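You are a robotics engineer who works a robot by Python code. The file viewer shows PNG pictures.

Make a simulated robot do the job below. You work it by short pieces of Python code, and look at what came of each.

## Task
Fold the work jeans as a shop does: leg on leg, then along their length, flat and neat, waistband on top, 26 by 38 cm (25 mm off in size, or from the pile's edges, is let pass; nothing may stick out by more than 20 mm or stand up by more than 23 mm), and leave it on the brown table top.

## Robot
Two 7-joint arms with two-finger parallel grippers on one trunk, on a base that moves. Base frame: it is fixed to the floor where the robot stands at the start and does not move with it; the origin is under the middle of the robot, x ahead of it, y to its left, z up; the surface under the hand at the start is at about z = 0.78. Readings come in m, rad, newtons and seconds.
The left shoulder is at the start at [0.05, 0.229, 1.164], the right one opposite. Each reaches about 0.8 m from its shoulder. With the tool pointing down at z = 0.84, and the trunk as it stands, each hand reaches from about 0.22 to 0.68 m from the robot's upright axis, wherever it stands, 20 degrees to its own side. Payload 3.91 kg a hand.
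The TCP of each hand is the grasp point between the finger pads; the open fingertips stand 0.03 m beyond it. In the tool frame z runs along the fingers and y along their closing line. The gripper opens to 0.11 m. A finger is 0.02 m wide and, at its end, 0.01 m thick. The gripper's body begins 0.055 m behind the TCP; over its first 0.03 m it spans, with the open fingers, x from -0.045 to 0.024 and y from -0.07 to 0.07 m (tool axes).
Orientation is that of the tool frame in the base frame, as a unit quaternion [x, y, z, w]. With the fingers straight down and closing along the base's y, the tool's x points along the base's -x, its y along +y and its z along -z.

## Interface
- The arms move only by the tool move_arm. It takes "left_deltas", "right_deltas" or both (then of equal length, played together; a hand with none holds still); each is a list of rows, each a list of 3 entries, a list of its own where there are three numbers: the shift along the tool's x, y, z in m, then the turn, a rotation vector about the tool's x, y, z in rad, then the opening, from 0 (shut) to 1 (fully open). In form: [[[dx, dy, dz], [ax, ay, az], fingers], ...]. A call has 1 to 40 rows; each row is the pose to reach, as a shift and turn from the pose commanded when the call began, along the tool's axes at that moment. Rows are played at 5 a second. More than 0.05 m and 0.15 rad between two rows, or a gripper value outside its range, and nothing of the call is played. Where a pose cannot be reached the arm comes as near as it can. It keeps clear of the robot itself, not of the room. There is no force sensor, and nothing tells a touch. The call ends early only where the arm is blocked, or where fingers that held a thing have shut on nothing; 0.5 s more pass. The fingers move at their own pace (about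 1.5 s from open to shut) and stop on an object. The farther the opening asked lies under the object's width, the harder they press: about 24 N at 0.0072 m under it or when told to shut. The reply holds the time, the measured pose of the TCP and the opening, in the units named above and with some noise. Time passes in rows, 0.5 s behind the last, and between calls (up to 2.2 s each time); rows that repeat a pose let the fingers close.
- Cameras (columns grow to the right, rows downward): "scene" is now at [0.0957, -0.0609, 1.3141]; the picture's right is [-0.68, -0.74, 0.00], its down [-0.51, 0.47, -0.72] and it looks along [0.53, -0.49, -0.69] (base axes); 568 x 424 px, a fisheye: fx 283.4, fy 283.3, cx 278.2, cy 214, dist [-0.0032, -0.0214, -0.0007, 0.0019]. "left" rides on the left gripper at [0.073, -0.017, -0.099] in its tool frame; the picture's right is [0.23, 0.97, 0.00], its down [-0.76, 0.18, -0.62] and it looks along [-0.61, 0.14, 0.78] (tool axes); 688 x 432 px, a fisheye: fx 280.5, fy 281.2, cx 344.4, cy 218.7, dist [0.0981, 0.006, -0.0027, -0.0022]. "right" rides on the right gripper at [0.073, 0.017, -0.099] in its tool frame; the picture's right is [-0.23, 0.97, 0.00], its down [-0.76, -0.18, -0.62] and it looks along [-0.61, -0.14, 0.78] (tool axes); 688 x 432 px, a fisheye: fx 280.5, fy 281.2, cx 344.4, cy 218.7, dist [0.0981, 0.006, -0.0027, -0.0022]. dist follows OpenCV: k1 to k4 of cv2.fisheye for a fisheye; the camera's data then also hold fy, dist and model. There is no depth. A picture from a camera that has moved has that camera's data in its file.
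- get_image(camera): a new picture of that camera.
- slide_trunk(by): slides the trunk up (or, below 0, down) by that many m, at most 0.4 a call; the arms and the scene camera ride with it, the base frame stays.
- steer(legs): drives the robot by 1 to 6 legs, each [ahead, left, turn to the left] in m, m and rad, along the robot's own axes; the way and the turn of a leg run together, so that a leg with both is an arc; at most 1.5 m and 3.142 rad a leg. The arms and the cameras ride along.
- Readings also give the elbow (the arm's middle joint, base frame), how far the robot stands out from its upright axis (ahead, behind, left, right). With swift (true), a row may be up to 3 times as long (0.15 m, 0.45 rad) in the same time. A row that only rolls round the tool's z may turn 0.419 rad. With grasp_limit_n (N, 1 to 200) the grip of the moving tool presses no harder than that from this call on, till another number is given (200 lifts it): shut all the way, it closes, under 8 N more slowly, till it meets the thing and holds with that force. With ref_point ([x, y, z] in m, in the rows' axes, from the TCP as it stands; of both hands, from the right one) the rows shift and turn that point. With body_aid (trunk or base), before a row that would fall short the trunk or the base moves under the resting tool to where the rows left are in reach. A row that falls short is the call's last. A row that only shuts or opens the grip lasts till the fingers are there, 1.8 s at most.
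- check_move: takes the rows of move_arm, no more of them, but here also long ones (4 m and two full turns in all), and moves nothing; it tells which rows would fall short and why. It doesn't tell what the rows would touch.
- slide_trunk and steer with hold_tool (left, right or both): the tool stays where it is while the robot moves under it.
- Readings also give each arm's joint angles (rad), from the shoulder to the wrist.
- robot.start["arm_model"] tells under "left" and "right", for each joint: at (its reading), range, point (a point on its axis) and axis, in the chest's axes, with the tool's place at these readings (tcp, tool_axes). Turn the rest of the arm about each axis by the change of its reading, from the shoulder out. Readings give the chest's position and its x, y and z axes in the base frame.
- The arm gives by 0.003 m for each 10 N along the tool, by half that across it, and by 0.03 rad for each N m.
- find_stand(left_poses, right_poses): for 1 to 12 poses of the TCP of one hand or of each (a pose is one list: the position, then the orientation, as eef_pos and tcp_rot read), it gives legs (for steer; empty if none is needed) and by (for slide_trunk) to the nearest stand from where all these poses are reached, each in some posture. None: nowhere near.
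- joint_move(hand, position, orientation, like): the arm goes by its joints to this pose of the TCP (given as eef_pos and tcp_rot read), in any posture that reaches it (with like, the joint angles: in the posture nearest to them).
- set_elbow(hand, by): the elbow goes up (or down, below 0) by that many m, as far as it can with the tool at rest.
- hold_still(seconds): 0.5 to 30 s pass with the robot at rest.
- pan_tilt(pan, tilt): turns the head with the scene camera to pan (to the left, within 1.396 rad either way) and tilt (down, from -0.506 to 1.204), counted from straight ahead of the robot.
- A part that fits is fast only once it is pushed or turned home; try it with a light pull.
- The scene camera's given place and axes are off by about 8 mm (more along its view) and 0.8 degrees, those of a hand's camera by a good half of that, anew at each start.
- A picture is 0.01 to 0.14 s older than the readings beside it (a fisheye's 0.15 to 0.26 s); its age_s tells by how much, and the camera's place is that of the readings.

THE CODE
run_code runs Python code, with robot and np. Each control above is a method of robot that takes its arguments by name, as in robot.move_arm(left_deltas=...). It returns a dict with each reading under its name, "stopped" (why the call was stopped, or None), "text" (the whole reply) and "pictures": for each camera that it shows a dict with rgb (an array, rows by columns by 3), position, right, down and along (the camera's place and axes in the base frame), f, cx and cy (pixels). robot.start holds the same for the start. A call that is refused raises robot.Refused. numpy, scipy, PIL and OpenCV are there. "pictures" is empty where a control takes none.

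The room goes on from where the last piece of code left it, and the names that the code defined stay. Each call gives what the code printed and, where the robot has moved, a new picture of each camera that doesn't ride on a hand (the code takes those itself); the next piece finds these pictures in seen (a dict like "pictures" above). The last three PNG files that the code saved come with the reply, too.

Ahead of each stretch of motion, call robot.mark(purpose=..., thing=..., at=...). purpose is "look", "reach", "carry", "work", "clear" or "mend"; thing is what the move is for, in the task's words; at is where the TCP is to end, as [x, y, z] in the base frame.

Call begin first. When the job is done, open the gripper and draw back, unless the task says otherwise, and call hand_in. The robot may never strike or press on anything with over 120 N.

Request:
begin()

```text
The code runs in /workdir/runs/start0.
time: 0.0
left_eef_pos: [0.4091, 0.0712, 1.0714]
left_tcp_rot: [0.001, 1.0, -0.002, -0.002]
left_gripper_width: 0.1101
left_joint angles: [1.822, 0.494, -1.557, 1.827, -1.318, 1.641, -1.801]
left_elbow: [0.323, 0.359, 1.235]
right_eef_pos: [0.3671, -0.2766, 1.0335]
right_tcp_rot: [0.001, 1.0, -0.001, 0.003]
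right_gripper_width: 0.1101
right_joint angles: [1.681, 1.194, -1.485, 2.152, -1.438, 1.703, -2.171]
right_elbow: [0.182, -0.51, 1.1799]
trunk travel left (down, up): [-0.384, 0.119]
robot x, y, heading: [-0.0024, -0.0013, 0.004]
stands out: [0.46, 0.3, 0.41, 0.57]
chest position: [-0.0002, -0.0001, 1.164]
chest axes: [[1.0, 0.0, 0.0], [0.0, 1.0, 0.0], [0.0, 0.0, 1.0]]
head pan, tilt: [-0.742, 0.761]
at 0 s; pictures: scene
```

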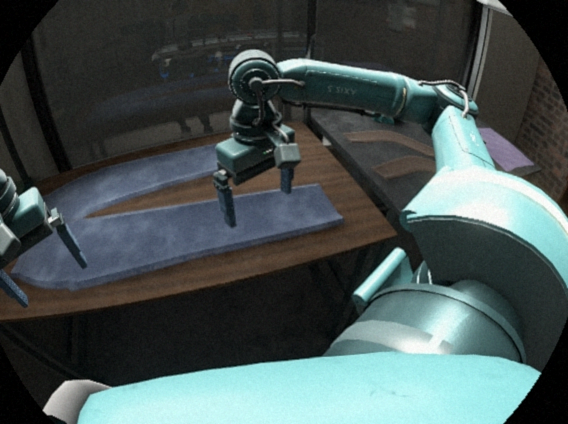

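```python
from PIL import Image
print(robot.start.keys())
print(robot.start['arm_model'])
import cv2
def show(p,name,s=1.0):
    im=Image.fromarray(p['rgb'])
    if s!=1: im=im.resize((int(im.width*s),int(im.height*s)),Image.LANCZOS)
    im.save(name)
P={}
for c in ['scene','left','right']:
    r=robot.get_image(camera=c)
    P[c]=r['pictures'][c]
    print({k:v for k,v in P[c].items() if k!='rgb'})
    show(P[c],c+'.png',1.8)
print(r['text'])
```

```text
dict_keys(['stopped', 'text', 'time', 'left_eef_pos', 'left_tcp_rot', 'left_gripper_width', 'left_joint angles', 'left_elbow', 'right_eef_pos', 'right_tcp_rot', 'right_gripper_width', 'right_joint angles', 'right_elbow', 'trunk travel left (down, up)', 'robot x, y, heading', 'stands out', 'chest position', 'chest axes', 'head pan, tilt', 'pictures', 'arm_model'])
{'left': {'at': [1.82282, 0.49445, -1.55614, 1.82719, -1.31807, 1.64078, -1.80031], 'range': [[-1.15192, 2.96706], [-0.40143, 2.56563], [-2.56563, 2.56563], [0.03491, 2.51327], [-2.86234, 2.86234], [-2.00713, 2.00713], [-3.00197, 3.00197]], 'point': [[0.05, 0.1646, 0.0], [0.05, 0.229, 0.0], [0.1293, 0.2731, 0.0204], [0.3234, 0.3585, 0.0707], [0.3638, 0.27, 0.0826], [0.4096, 0.0717, 0.0974], [0.4095, 0.0715, 0.0424]], 'axis': [[0.0, -1.0, 0.0], [-0.2493, 0.0, 0.9684], [-0.8524, -0.4746, -0.2195], [0.2561, -0.013, -0.9666], [-0.2248, 0.9717, -0.0726], [0.9743, 0.2252, -0.0036], [0.0029, 0.0034, 1.0]], 'slides': [False, False, False, False, False, False, False], 'tcp': [0.4091, 0.0711, -0.0926], 'tool_axes': [[-1.0, 0.0024, 0.0029], [0.0024, 1.0, -0.0034], [-0.0029, -0.0034, -1.0]]}, 'right': {'at': [1.68162, 1.19415, -1.48493, 2.15269, -1.43885, 1.70274, -2.17171], 'range': [[-1.15192, 2.96706], [-0.40143, 2.56563], [-2.56563, 2.56563], [0.03491, 2.51327], [-2.86234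, 2.86234], [-2.00713, 2.00713], [-3.00197, 3.00197]], 'point': [[0.05, -0.1646, 0.0], [0.05, -0.229, 0.0], [0.084, -0.3155, 0.0038], [0.1815, -0.5099, 0.0164], [0.2515, -0.443, 0.032], [0.3658, -0.2763, 0.0594], [0.3662, -0.2764, 0.0044]], 'axis': [[0.0, -1.0, 0.0], [0.1106, 0.0, -0.9939], [0.3655, -0.9299, 0.0407], [-0.1894, -0.0315, 0.9814], [0.5605, 0.8172, 0.1344], [-0.8241, 0.5664, -0.0069], [0.0073, -0.0015, -1.0]], 'slides': [False, False, False, False, False, False, False], 'tcp': [0.3672, -0.2766, -0.1306], 'tool_axes': [[-1.0, 0.0012, -0.0073], [0.0012, 1.0, -0.0014], [0.0073, -0.0015, -1.0]]}}
{'position': array([ 0.0957, -0.0609,  1.3141]), 'right': array([-0.6758, -0.7371,  0.    ]), 'down': array([-0.5083,  0.466 , -0.7242]), 'along': array([ 0.5338, -0.4894, -0.6896]), 'f': 283.4, 'cx': 278.2, 'cy': 214.0, 'fy': 283.3, 'dist': array([-0.0032, -0.0214, -0.0007,  0.0019]), 'model': 'fisheye', 'age_s': 0.204}
{'position': array([0.3358, 0.0551, 1.1701]), 'right': array([-0.2238,  0.9746, -0.0025]), 'down': array([0.7634, 0.1769, 0.6212]), 'along': array([ 0.6059,  0.137 , -0.7837]), 'f': 280.5, 'cx': 344.4, 'cy': 218.7, 'fy': 281.2, 'dist': array([ 0.0981,  0.006 , -0.0027, -0.0022]), 'model': 'fisheye', 'age_s': 0.231}
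{'position': array([ 0.2939, -0.2593,  1.132 ]), 'right': array([0.2294, 0.9733, 0.001 ]), 'down': array([ 0.7559, -0.1789,  0.6297]), 'along': array([ 0.613 , -0.1436, -0.7768]), 'f': 280.5, 'cx': 344.4, 'cy': 218.7, 'fy': 281.2, 'dist': array([ 0.0981,  0.006 , -0.0027, -0.0022]), 'model': 'fisheye', 'age_s': 0.17}
taken
at 0 s; pictures: scene.png, left.png, right.png
```

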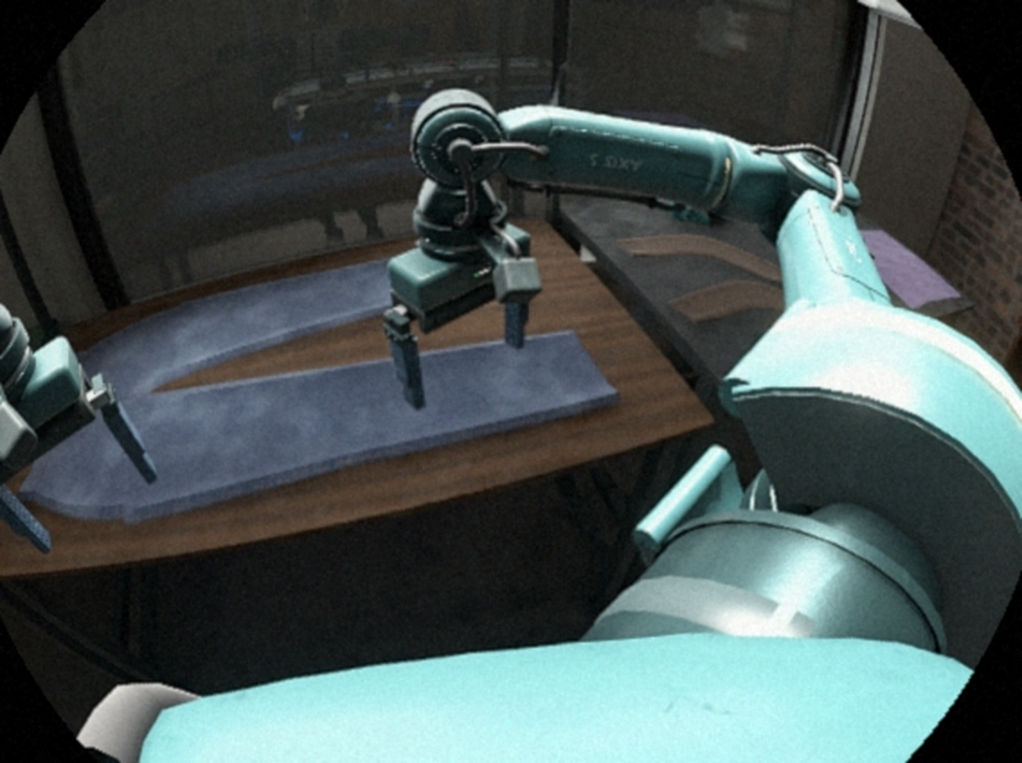

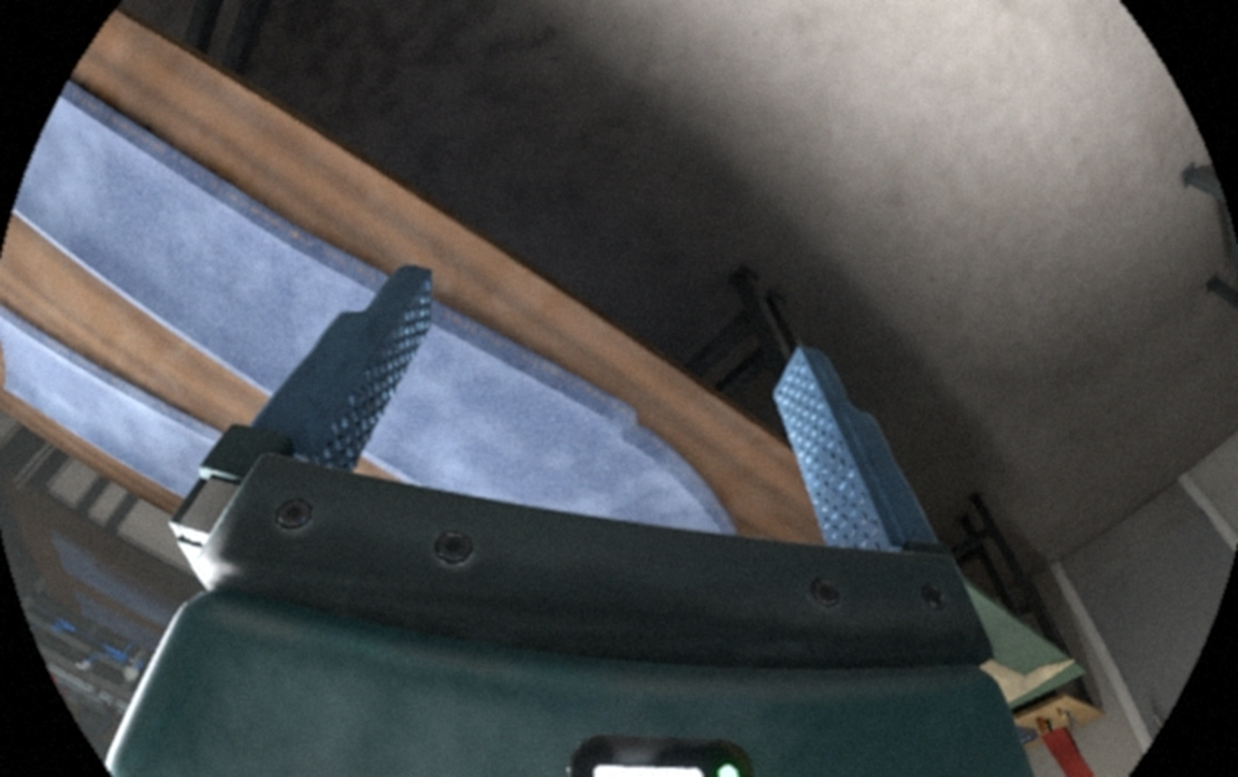

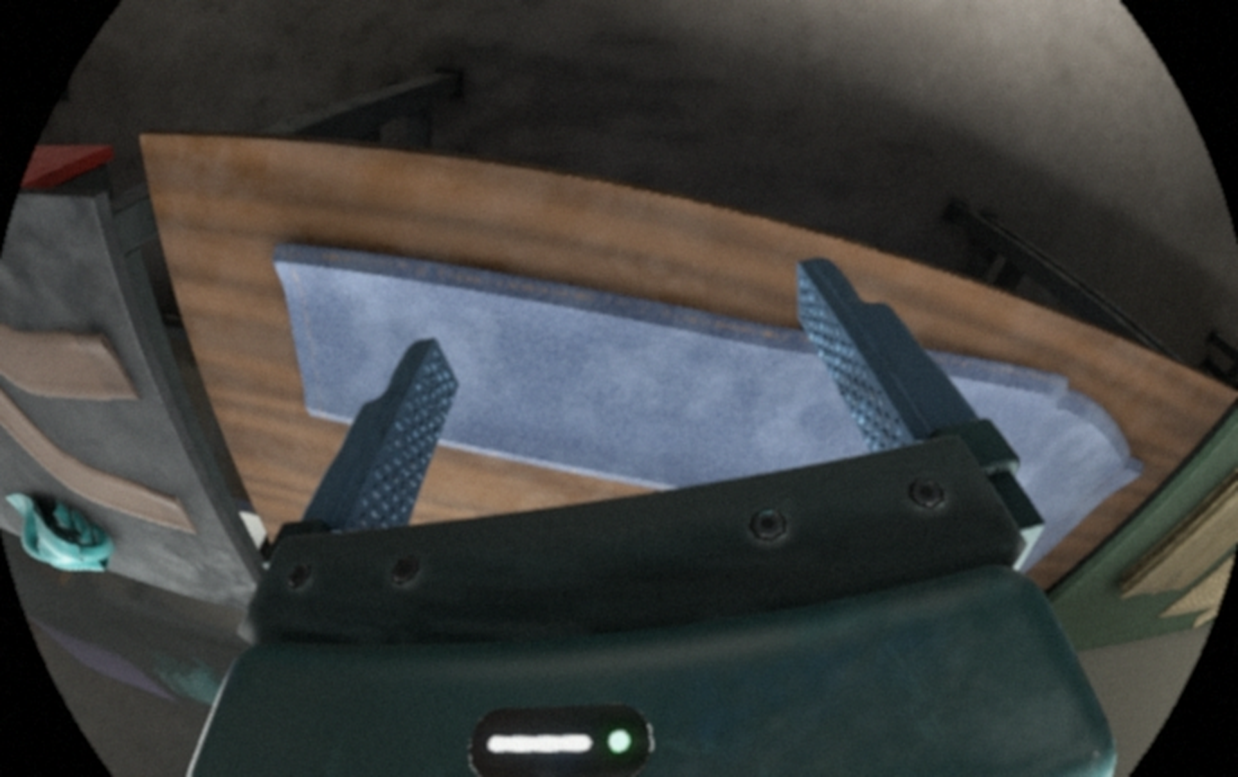

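```python
from scipy.spatial.transform import Rotation as Rot
def proj(p,X):
    X=np.asarray(X,float); d=X-p['position']
    x=d@p['right'];y=d@p['down'];z=d@p['along']
    r=np.hypot(x,y); th=np.arctan2(r,z); k=p['dist']
    td=th*(1+k[0]*th**2+k[1]*th**4+k[2]*th**6+k[3]*th**8)
    s=td/np.maximum(r,1e-9)
    return np.stack([p['cx']+p['f']*x*s,p['cy']+p['fy']*y*s],-1),th
def ray(p,u,v):
    a=(u-p['cx'])/p['f'];b=(v-p['cy'])/p['fy'];td=np.hypot(a,b);k=p['dist'];th=td
    for i in range(20):
        f=th*(1+k[0]*th**2+k[1]*th**4+k[2]*th**6+k[3]*th**8)-td
        th-=f/(1+3*k[0]*th**2+5*k[1]*th**4+7*k[2]*th**6+9*k[3]*th**8)
    s=np.sin(th)/max(td,1e-9)
    d=a*s*p['right']+b*s*p['down']+np.cos(th)*p['along']
    return d/np.linalg.norm(d)
def hit(p,u,v,z=0.78):
    d=ray(p,u,v);return p['position']+d*(z-p['position'][2])/d[2]
def tri(obs):
    A=np.zeros((3,3));b=np.zeros(3)
    for p,u,v in obs:
        d=ray(p,u,v);M=np.eye(3)-np.outer(d,d);A+=M;b+=M@p['position']
    X=np.linalg.solve(A,b)
    return X,[np.linalg.norm(np.cross(X-p['position'],ray(p,u,v))) for p,u,v in obs]
def ortho(p,name=None,z=0.78,xr=(0,1.3),yr=(-1.0,0.7),res=0.0015,grid=0.1,gain=1.0):
    xs=np.arange(xr[1],xr[0],-res);ys=np.arange(yr[1],yr[0],-res)
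    X,Y=np.meshgrid(xs,ys,indexing='ij')
    uv,th=proj(p,np.stack([X,Y,np.full_like(X,z)],-1))
    im=cv2.remap(p['rgb'],uv[...,0].astype('f4'),uv[...,1].astype('f4'),cv2.INTER_CUBIC)
    im[th>1.35]=0
    im=np.clip(im*gain,0,255).astype('u1')
    if grid:
        o=im.copy()
        for x in np.arange(np.ceil(xr[0]/grid)*grid,xr[1],grid):
            r=int(round((xr[1]-x)/res));cv2.line(o,(0,r),(im.shape[1],r),(255,255,0),1);cv2.putText(im,'%.2f'%x,(2,r-2),0,0.4,(255,255,0));cv2.putText(o,'%.2f'%x,(2,r-2),0,0.4,(255,255,0))
        for y in np.arange(np.ceil(yr[0]/grid)*grid,yr[1],grid):
            c=int(round((yr[1]-y)/res));cv2.line(o,(c,0),(c,im.shape[0]),(255,255,0),1);cv2.putText(im,'%.2f'%y,(c+2,12),0,0.4,(255,255,0));cv2.putText(o,'%.2f'%y,(c+2,12),0,0.4,(255,255,0))
        im=cv2.addWeighted(im,0.7,o,0.3,0)
    if name: Image.fromarray(im).save(name)
    return im
for c in P: ortho(P[c],'o_'+c+'.png',gain=1.5 if c=='scene' else 1)
```

```text
at 0 s; pictures: o_scene.png, o_left.png, o_right.png
```

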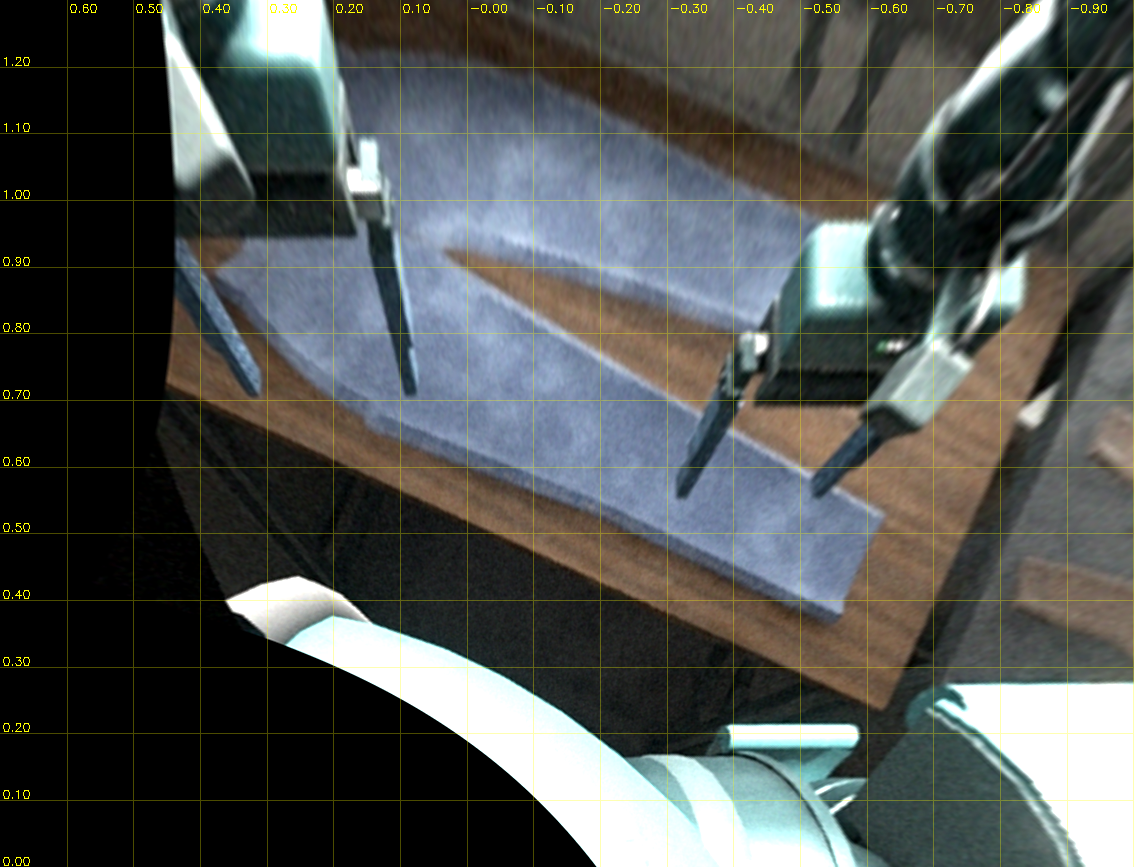

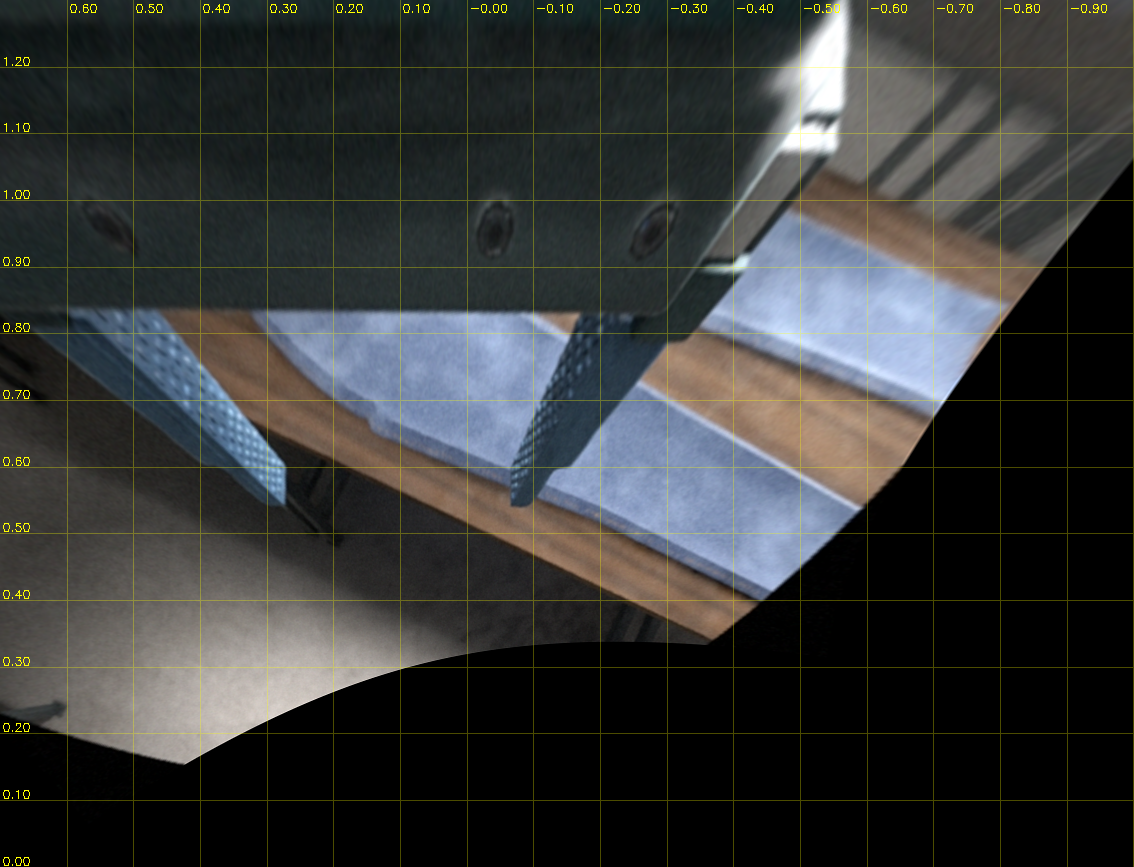

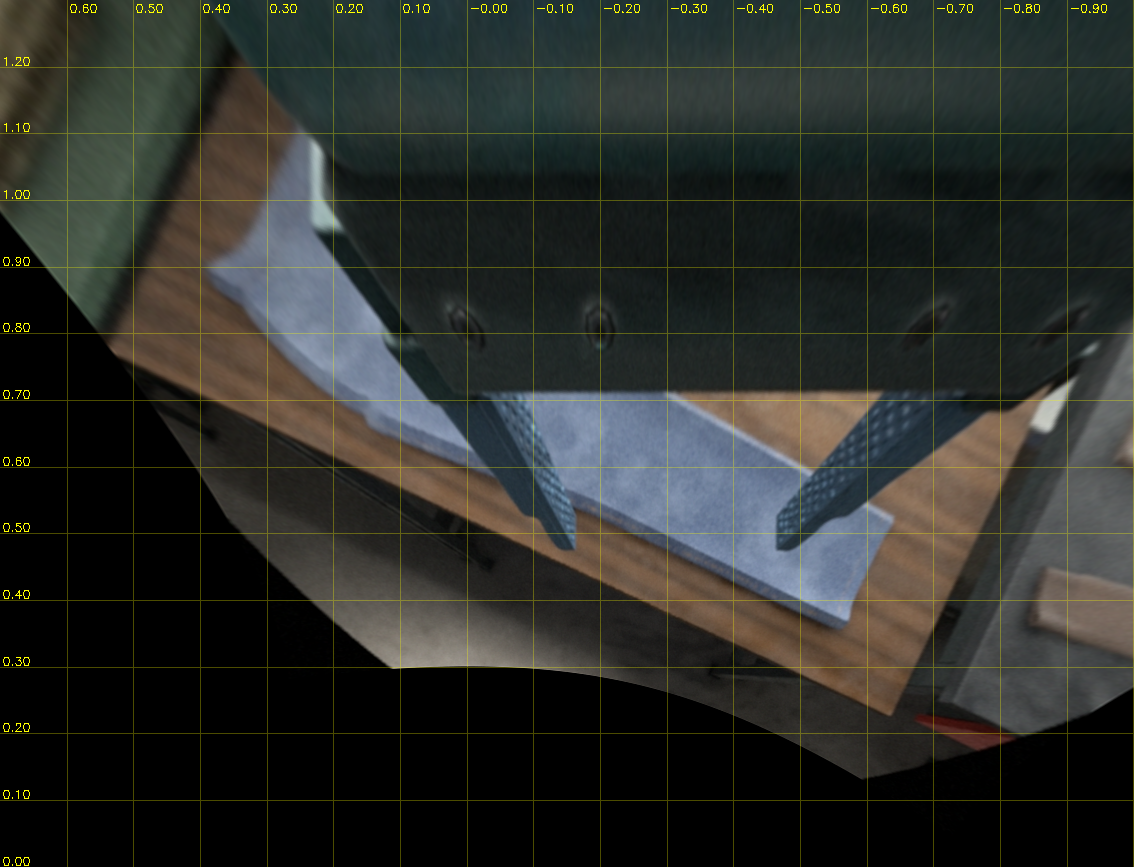

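```python
robot.mark(purpose='look',thing='work jeans',at=[0.409,0.071,1.071])
r=robot.pan_tilt(pan=-0.15,tilt=0.70)
print(r['text'])
p=robot.get_image(camera='scene')['pictures']['scene'];P['s2']=p
show(p,'s.png',2)
ortho(p,'o.png',xr=(0.1,1.5),gain=1.5);
```

```text
time: 1.4
left_eef_pos: [0.4091, 0.0712, 1.0714]
left_tcp_rot: [0.001, 1.0, -0.002, -0.002]
left_gripper_width: 0.1101
left_joint angles: [1.822, 0.494, -1.557, 1.827, -1.318, 1.641, -1.801]
left_elbow: [0.323, 0.359, 1.235]
right_eef_pos: [0.3671, -0.2766, 1.0335]
right_tcp_rot: [0.001, 1.0, -0.001, 0.003]
right_gripper_width: 0.1101
right_joint angles: [1.681, 1.194, -1.485, 2.152, -1.438, 1.703, -2.171]
right_elbow: [0.182, -0.51, 1.1799]
trunk travel left (down, up): [-0.384, 0.119]
robot x, y, heading: [-0.0024, -0.0013, 0.004]
stands out: [0.46, 0.3, 0.41, 0.57]
chest position: [-0.0002, -0.0001, 1.164]
chest axes: [[1.0, 0.0, 0.0], [0.0, 1.0, 0.0], [0.0, 0.0, 1.0]]
head pan, tilt: [-0.152, 0.702]
at 1 s; pictures: scene, s.png, o.png
```

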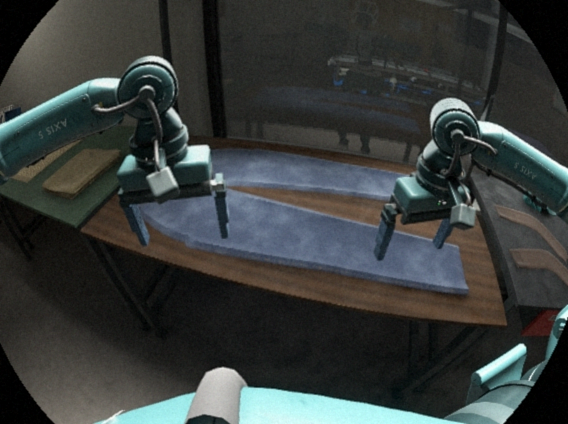

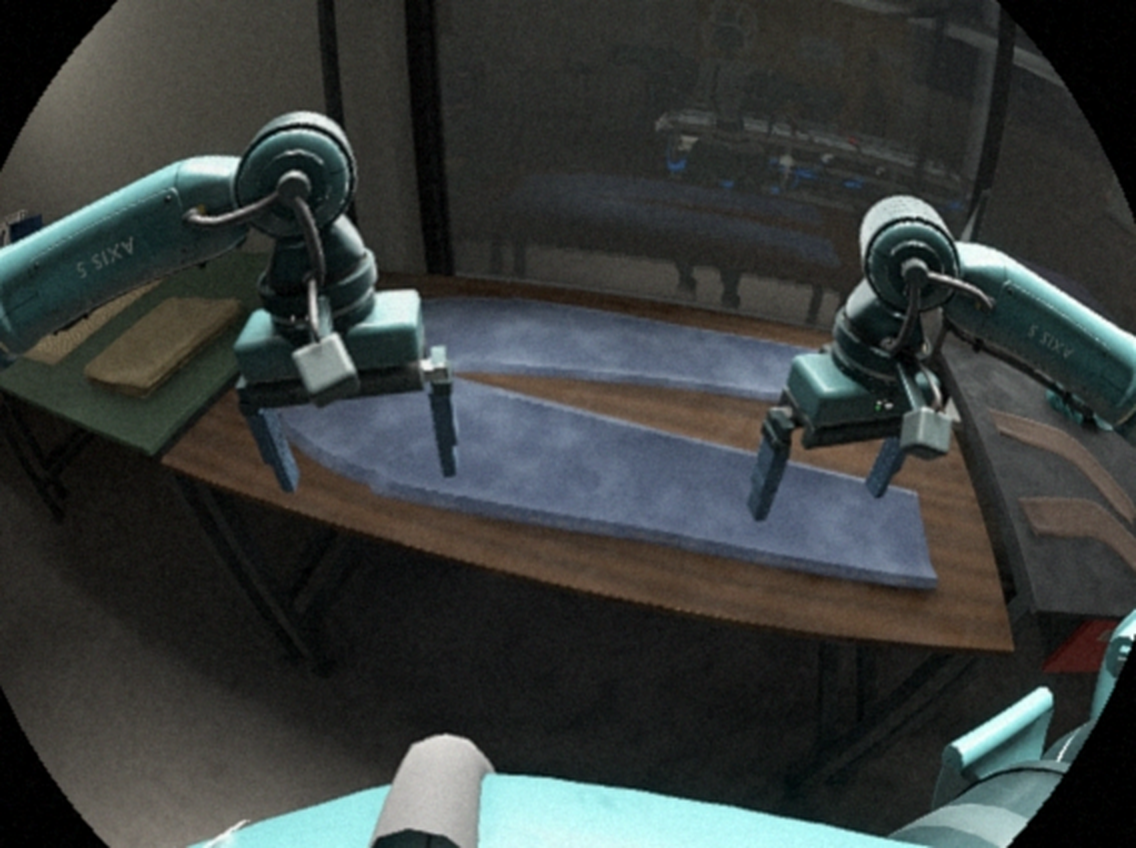

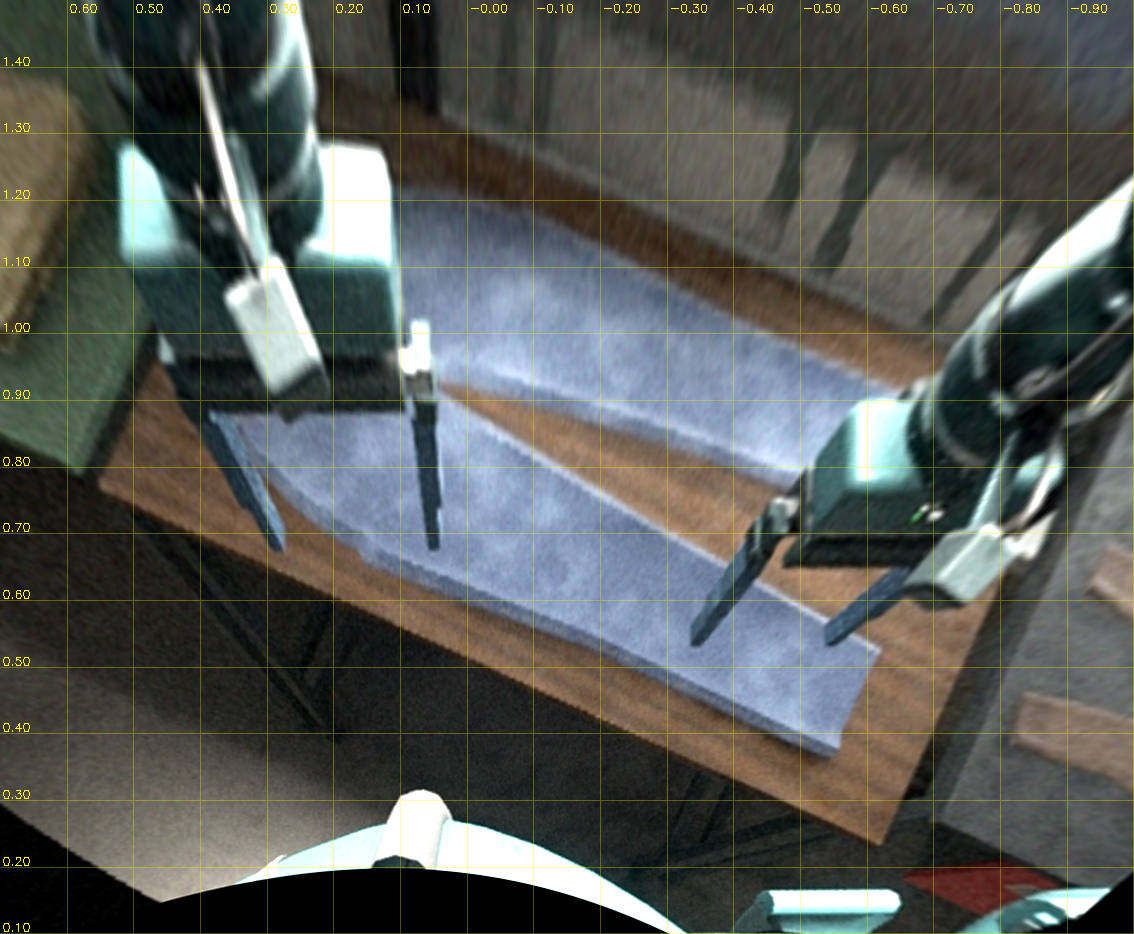

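```python
AM=robot.start['arm_model']
def fk(h,q):
    m=AM[h];R=np.eye(3);t=np.zeros(3);pts=[]
    for i in range(7):
        a=np.array(m['axis'][i]);a=a/np.linalg.norm(a);p0=np.array(m['point'][i])
        pts.append(R@p0+t)
        Ri=Rot.from_rotvec(a*(q[i]-m['at'][i])).as_matrix()
        t=R@(p0-Ri@p0)+t;R=R@Ri
    T=np.array(m['tool_axes']).T
    return R@np.array(m['tcp'])+t,R@T,pts
for h in AM:
    m=AM[h];pt=np.array(m['point'])
    print(h,np.linalg.norm(pt[3]-pt[1]),np.linalg.norm(pt[5]-pt[3]),np.linalg.norm(np.array(m['tcp'])-pt[5]))
    q=list(m['at']);q[3]=0.035;pp=fk(h,q)[2];print(np.linalg.norm(pp[5]-pp[1]))
# table corners
A=hit(P['s2'],1013/2,651/2);B=hit(P['s2'],161/2,461/2);print(A,B)
A2=hit(P['right'],139/1.8,134/1.8);print(A2)
print(tri([(P['s2'],1013/2,651/2),(P['right'],139/1.8,134/1.8),(P['scene'],714/1.8,422/1.8)]))
def crop(p,box,name,s=5,gain=1.0):
    im=Image.fromarray(np.clip(p['rgb']*gain,0,255).astype('u1')).crop(box);im=im.resize((im.width*s,im.height*s),Image.BICUBIC);im.save(name)
crop(P['right'],(130,110,330,260),'c1.png',6)
crop(P['right'],(500,170,688,330),'c2.png',6)
crop(P['s2'],(0,180,568,424),'c3.png',2,3.0)
```

```text
left 0.3106707260106752 0.3006618865104122 0.19000160525637672
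0.6106292939426418
right 0.3105897937795124 0.3006400671899872 0.19000539466025695
0.6105238096664846
[ 0.23083489 -0.6182051   0.78      ] [0.76791084 0.54937136 0.78      ]
[ 0.2268085  -0.63461063  0.78      ]
(array([ 0.23024201, -0.61159713,  0.7922157 ]), [np.float64(0.004851463172176146), np.float64(0.006835015810476738), np.float64(0.002510623248400263)])
at 1 s; pictures: c1.png, c2.png, c3.png
```

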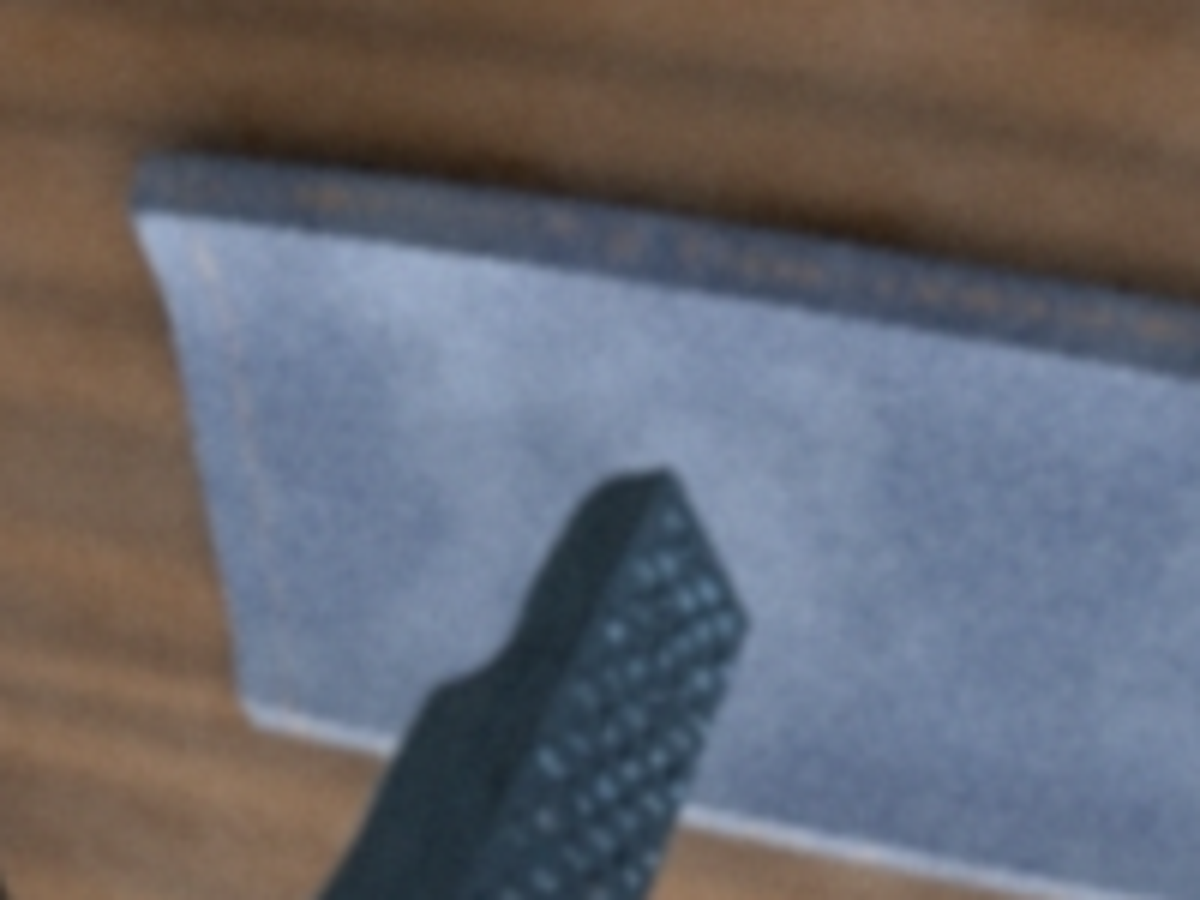

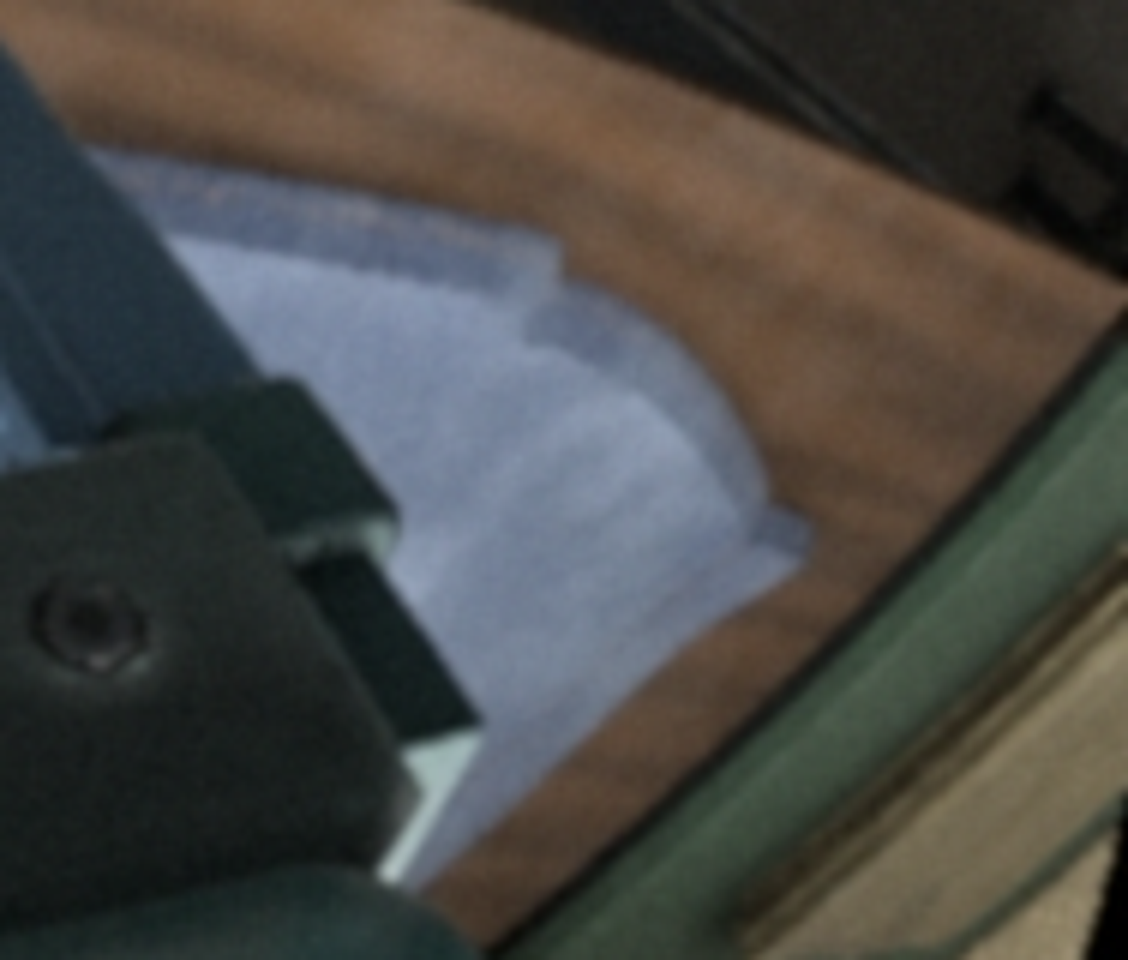

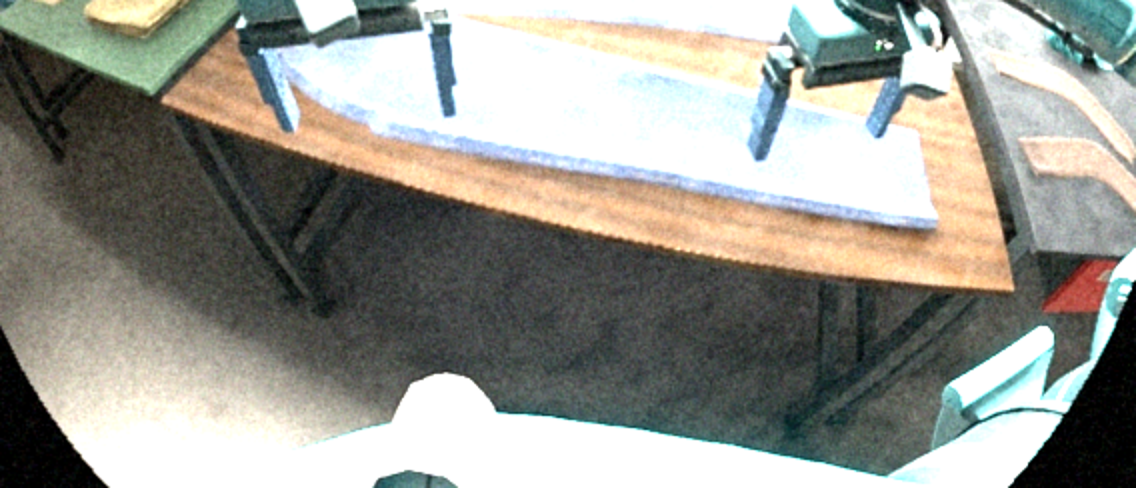

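```python
def Rq(q): return Rot.from_quat(q).as_matrix()
CMD={}
def sync(r,hs=('left','right')):
    for h in hs: CMD[h]=[np.array(r[h+'_eef_pos'],float),Rq(r[h+'_tcp_rot']),min(1.0,r[h+'_gripper_width']/0.11)]
sync(r);LAST=r
def rel(h,pos,R,g):
    p0,R0,_=CMD[h]
    return [(R0.T@(np.array(pos)-p0)).tolist(),Rot.from_matrix(R0.T@R).as_rotvec().tolist(),float(g)]
RD=np.diag([-1.,1,-1])
def Rz(a): return Rot.from_rotvec([0,0,a]).as_matrix()
def Ry(a): return Rot.from_rotvec([0,a,0]).as_matrix()
def Rx(a): return Rot.from_rotvec([a,0,0]).as_matrix()
for z in [0.8,0.7]:
    rows=[rel('left',[x,0.0,z],Ry(0.9)@Rz(np.pi/2)@RD,0) for x in np.arange(0.35,0.0,-0.02)]
    c=robot.check_move(left_deltas=rows);print(z,c['text'])
print(c.keys())
for uv in [(322/2,668/2),(290/2,660/2),(792/2,790/2),(830/2,770/2)]: print(hit(P['s2'],*uv,z=0.0))
```

```text
0.8 left hand would fall short: row 11, 12, 13, 14, 15, 16, 17, 18 (row 11: the arm would meet the robot's body; short by 0.019 m and 0.0 rad; no clear posture reaches the last pose from here; it does with the base -0.2 m ahead and 0.0 to the left; with body_aid the robot looks for a place from which the rows are in reach)
0.7 left hand would fall short: row 8, 9, 10, 11, 12, 13, 14, 15, 16, 17, 18 (row 8: the arm would meet the robot's body; short by 0.014 m and 0.0 rad; no clear posture reaches the last pose from here; it does with the base -0.2 m ahead and 0.0 to the left and the trunk moved by -0.15; with body_aid the robot looks for a place from which the rows are in reach)
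dict_keys(['stopped', 'text', 'left hand would fall short', 'pictures'])
[0.7951814  0.50451957 0.        ]
[0.82090007 0.60164422 0.        ]
[ 0.28624426 -0.59626443  0.        ]
[ 0.30177037 -0.70943266  0.        ]
at 1 s; pictures: scene
```

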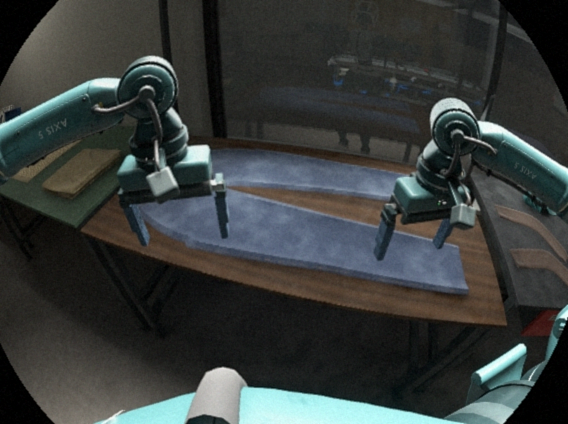

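```python
import re
def probe(h,z,R,y=0.0,g=0):
    xs=np.arange(0.34,-0.04,-0.01)
    rows=[rel(h,[x,y,z],R,g) for x in xs]
    t=robot.check_move(**{h+'_deltas':rows})['text']
    m=re.search(r'\(row (\d+): (.*?); short by ([\d.]+) m and ([\d.]+)',t)
    if not m: return t
    return round(xs[int(m.group(1))-1],3),m.group(2),m.group(3),m.group(4)
for z in [1.0,0.95,0.9,0.85,0.82,0.8,0.78,0.76,0.74,0.72,0.7,0.65,0.6,0.55,0.5]:
    print(z,probe('left',z,Ry(1.0)@Rz(np.pi/2)@RD),probe('left',z,Ry(0.6)@Rz(np.pi/2)@RD),probe('left',z,Rz(np.pi/2)@RD))
```

```text
1.0 (np.float64(0.18), "the arm would meet the robot's body", '0.009', '0.0') (np.float64(0.19), "the arm would meet the robot's body", '0.009', '0.0') (np.float64(0.19), "the arm would meet the robot's body", '0.008', '0.0')
0.95 (np.float64(0.16), "the arm would meet the robot's body", '0.012', '0.0') (np.float64(0.17), "the arm would meet the robot's body", '0.009', '0.0') (np.float64(0.19), "the arm would meet the robot's body", '0.008', '0.0')
0.9 (np.float64(0.16), "the arm would meet the robot's body", '0.005', '0.0') (np.float64(0.17), "the arm would meet the robot's body", '0.005', '0.0') (np.float64(0.18), "the arm would meet the robot's body", '0.004', '0.0')
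0.85 (np.float64(0.16), "the arm would meet the robot's body", '0.005', '0.0') (np.float64(0.17), "the arm would meet the robot's body", '0.005', '0.0') (np.float64(0.17), "the arm would meet the robot's body", '0.004', '0.0')
0.82 (np.float64(0.16), "the arm would meet the robot's body", '0.005', '0.0') (np.float64(0.17), "the arm would meet the robot's body", '0.005', '0.0') (np.float64(0.17), "the arm would meet the robot's body", '0.004', '0.0')
0.8 (np.float64(0.16), "the arm would meet the robot's body", '0.005', '0.0') (np.float64(0.17), "the arm would meet the robot's body", '0.005', '0.0') (np.float64(0.17), "the arm would meet the robot's body", '0.004', '0.0')
0.78 (np.float64(0.16), "the arm would meet the robot's body", '0.005', '0.0') (np.float64(0.17), "the arm would meet the robot's body", '0.005', '0.0') (np.float64(0.17), "the arm would meet the robot's body", '0.004', '0.0')
0.76 (np.float64(0.16), "the arm would meet the robot's body", '0.005', '0.0') (np.float64(0.17), "the arm would meet the robot's body", '0.005', '0.0') (np.float64(0.22), "the arm would meet the robot's body", '0.005', '0.0')
0.74 (np.float64(0.16), "the arm would meet the robot's body", '0.004', '0.0') (np.float64(0.17), "the arm would meet the robot's body", '0.004', '0.0') (np.float64(0.22), "the arm would meet the robot's body", '0.005', '0.0')
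0.72 (np.float64(0.16), "the arm would meet the robot's body", '0.005', '0.0') (np.float64(0.22), "the arm would meet the robot's body", '0.011', '0.0') (np.float64(0.22), "the arm would meet the robot's body", '0.01', '0.0')
0.7 (np.float64(0.34), 'the arm is stretched', '0.013', '0.052') (np.float64(0.22), "the arm would meet the robot's body", '0.011', '0.0') (np.float64(0.22), "the arm would meet the robot's body", '0.01', '0.0')
0.65 (np.float64(0.34), 'the arm is stretched', '0.053', '0.227') (np.float64(0.22), "the arm would meet the robot's body", '0.011', '0.0') (np.float64(0.22), "the arm would meet the robot's body", '0.01', '0.0')
0.6 (np.float64(0.34), 'the arm is stretched', '0.092', '0.349') (np.float64(0.22), "the arm would meet the robot's body", '0.011', '0.0') (np.float64(0.27), "the arm would meet the robot's body", '0.011', '0.0')
0.55 (np.float64(0.34), 'the arm is stretched', '0.132', '0.454') (np.float64(0.34), 'the arm is stretched', '0.049', '0.157') (np.float64(0.28), "the arm would meet the robot's body", '0.006', '0.0')
0.5 (np.float64(0.34), 'the arm is stretched', '0.17', '0.524') (np.float64(0.34), 'the arm is stretched', '0.094', '0.262') (np.float64(0.28), "the arm would meet the robot's body", '0.006', '0.0')
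at 1 s; pictures: scene
```

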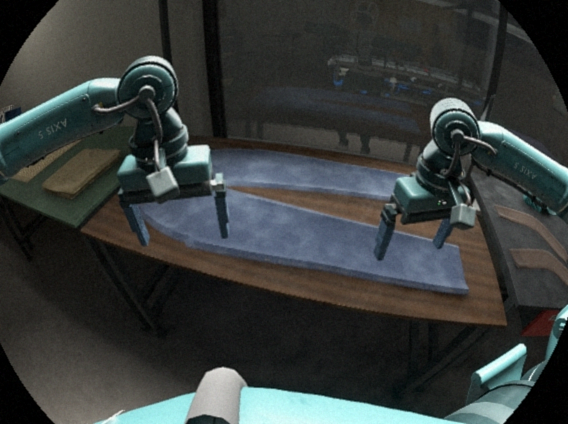

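```python
A=np.array([0.229,-0.622,0]);B=np.array([0.768,0.545,0])
EV=(B-A)/np.linalg.norm(B-A);EU=np.array([EV[1],-EV[0],0]);O=(A+B)/2
HEAD=np.arctan2(EU[1],EU[0]);print(EU,EV,O,HEAD,np.linalg.norm(B-A))
def W(u,v,z): return O+u*EU+v*EV+np.array([0,0,z])
def T(X): X=np.asarray(X);return np.array([(X-O)@EU,(X-O)@EV,X[2]])
def orthoT(p,name=None,z=0.78,ur=(-0.1,0.8),vr=(-0.75,0.75),res=0.00125,grid=0.1,gain=1.0,marks=()):
    us=np.arange(ur[1],ur[0],-res);vs=np.arange(vr[1],vr[0],-res)
    U,V=np.meshgrid(us,vs,indexing='ij')
    X=O+U[...,None]*EU+V[...,None]*EV;X[...,2]=z
    uv,th=proj(p,X)
    im=cv2.remap(p['rgb'],uv[...,0].astype('f4'),uv[...,1].astype('f4'),cv2.INTER_CUBIC)
    im[th>1.35]=0
    im=np.clip(im*float(gain),0,255).astype('u1')
    if grid:
        o=im.copy()
        for x in np.arange(np.ceil(ur[0]/grid-1e-6)*grid,ur[1],grid):
            r=int(round((ur[1]-x)/res));cv2.line(o,(0,r),(im.shape[1],r),(255,255,0),1)
            for q in (im,o): cv2.putText(q,'%.2f'%x,(2,r-2),0,0.4,(255,255,0))
        for y in np.arange(np.ceil(vr[0]/grid-1e-6)*grid,vr[1],grid):
            c=int(round((vr[1]-y)/res));cv2.line(o,(c,0),(c,im.shape[0]),(255,255,0),1)
            for q in (im,o): cv2.putText(q,'%.2f'%y,(c+2,12),0,0.4,(255,255,0))
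        im=cv2.addWeighted(im,0.7,o,0.3,0)
    for m in marks: cv2.circle(im,(int(round((vr[1]-m[1])/res)),int(round((ur[1]-m[0])/res))),3,(255,0,0),-1)
    if name: Image.fromarray(im).save(name)
    return im
orthoT(P['scene'],'a.png',z=0.79,gain=1.6);orthoT(P['s2'],'b.png',z=0.79,gain=1.6)
a=orthoT(P['left'],z=0.79);b=orthoT(P['right'],z=0.79)
Image.fromarray(np.maximum(a,b)).save('c.png')
print(T([0,0,0]))
```

```text
[ 0.90784551 -0.41930482  0.        ] [0.41930482 0.90784551 0.        ] [ 0.4985 -0.0385  0.    ] -0.4326794408721948 1.2854610067987282
[-0.46870422 -0.1740714   0.        ]
at 1 s; pictures: a.png, b.png, c.png
```

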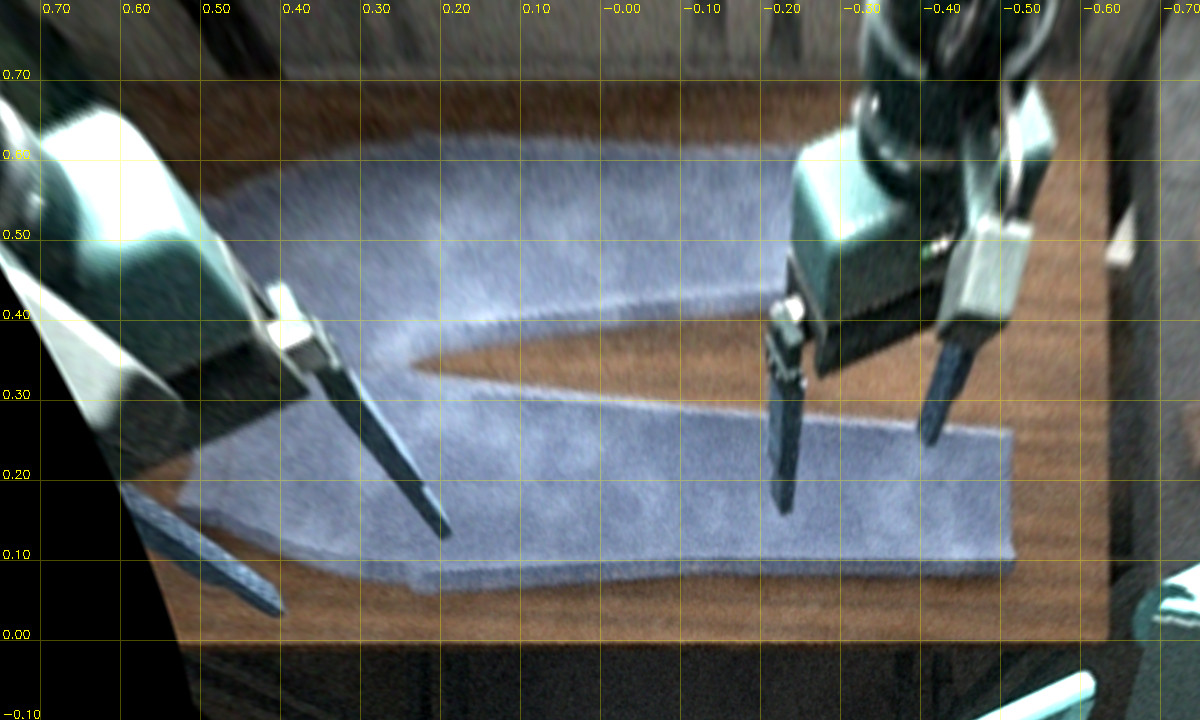

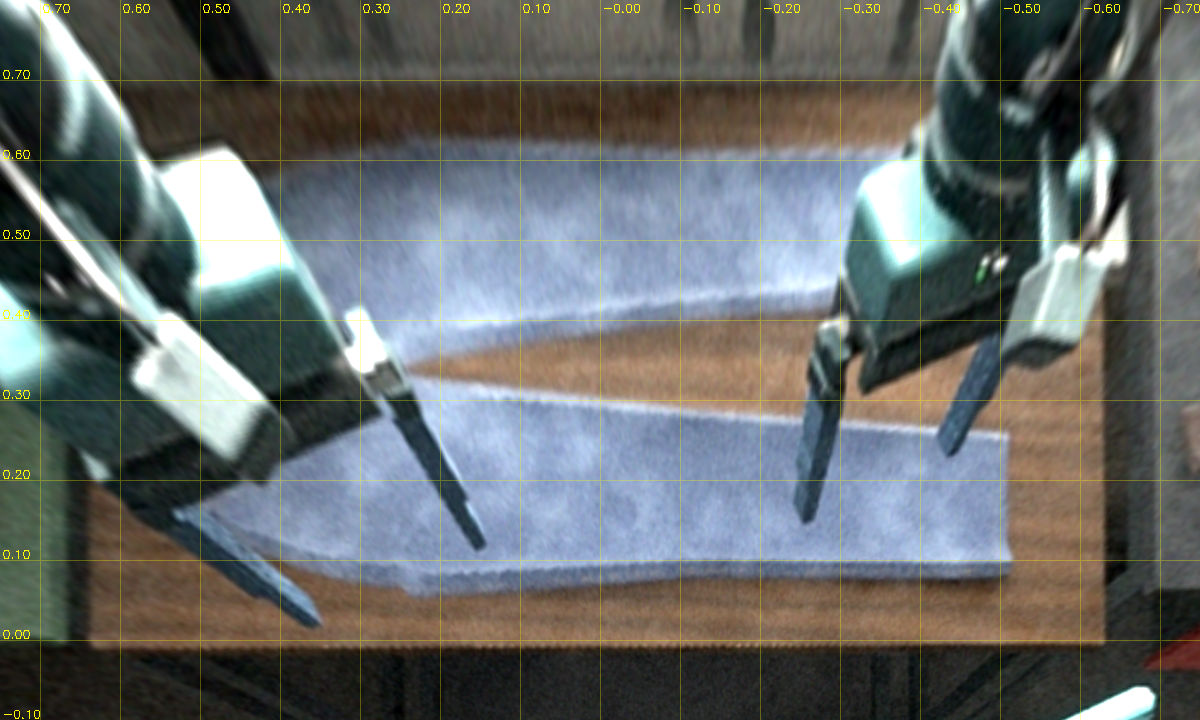

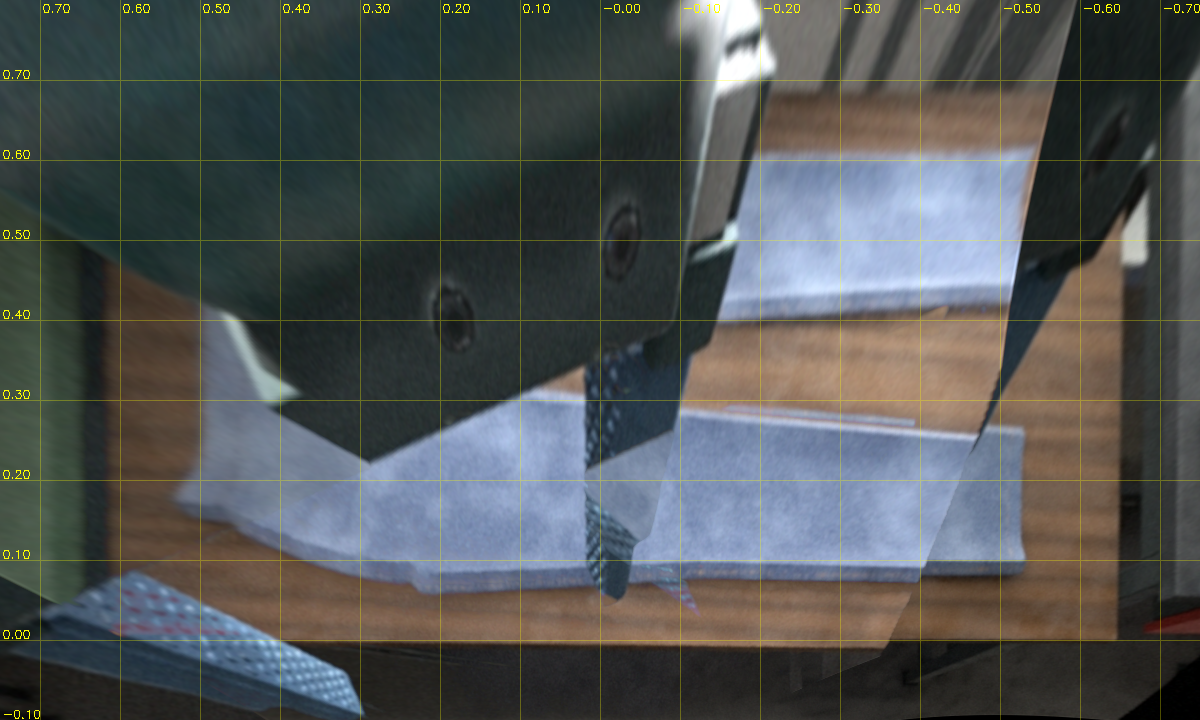

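```python
def brief(r):
    s='t=%.1f stop=%s base=%s'%(r['time'],r['stopped'],r['robot x, y, heading'])
    for h in ('left','right'):
        s+='\n %s T=%s g=%.4f q=%s'%(h,np.round(T(r[h+'_eef_pos']),4),r[h+'_gripper_width'],np.round(r[h+'_joint angles'],2))
    s+='\n chest %s'%np.round(T(r['chest position']),3)
    print(s)
def leg_to(r,u,v,head):
    x,y,th=r['robot x, y, heading'];d=(W(u,v,0)-np.array([x,y,0]));d=(Rz(-th)@d)[:2];ph=head-th
    if abs(ph)>1e-3:
        V=np.array([[np.sin(ph),-(1-np.cos(ph))],[1-np.cos(ph),np.sin(ph)]])/ph;d=np.linalg.solve(V,d)
    return [float(d[0]),float(d[1]),float(ph)]
def pic(c): return robot.get_image(camera=c)['pictures'][c]
robot.mark(purpose='reach',thing='work jeans',at=W(0.55,0.35,0.85).tolist())
lg=leg_to(LAST,-0.32,-0.05,HEAD);print(lg)
r=robot.steer(legs=[lg]);LAST=r;brief(r)
r=robot.pan_tilt(pan=0.0,tilt=0.85);LAST=r;sync(r)
P1={c:pic(c) for c in ('scene','left','right')}
orthoT(P1['scene'],'a.png',z=0.78,gain=1.6);orthoT(P1['left'],'b.png',z=0.78);orthoT(P1['right'],'c.png',z=0.78);
```

```text
[0.17550846668658382, 0.09142044805723804, -0.4366794408721948]
t=3.3 stop=None base=[0.1902, 0.0512, -0.451]
 left T=[0.0895 0.0136 1.0714] g=0.1101 q=[ 1.82  0.49 -1.56  1.83 -1.32  1.64 -1.8 ]
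 right T=[ 0.0414 -0.3333  1.0334] g=0.1101 q=[ 1.68  1.19 -1.48  2.15 -1.44  1.7  -2.17]
 chest [-0.321 -0.05   1.164]
at 4 s; pictures: scene, a.png, b.png, c.png
```

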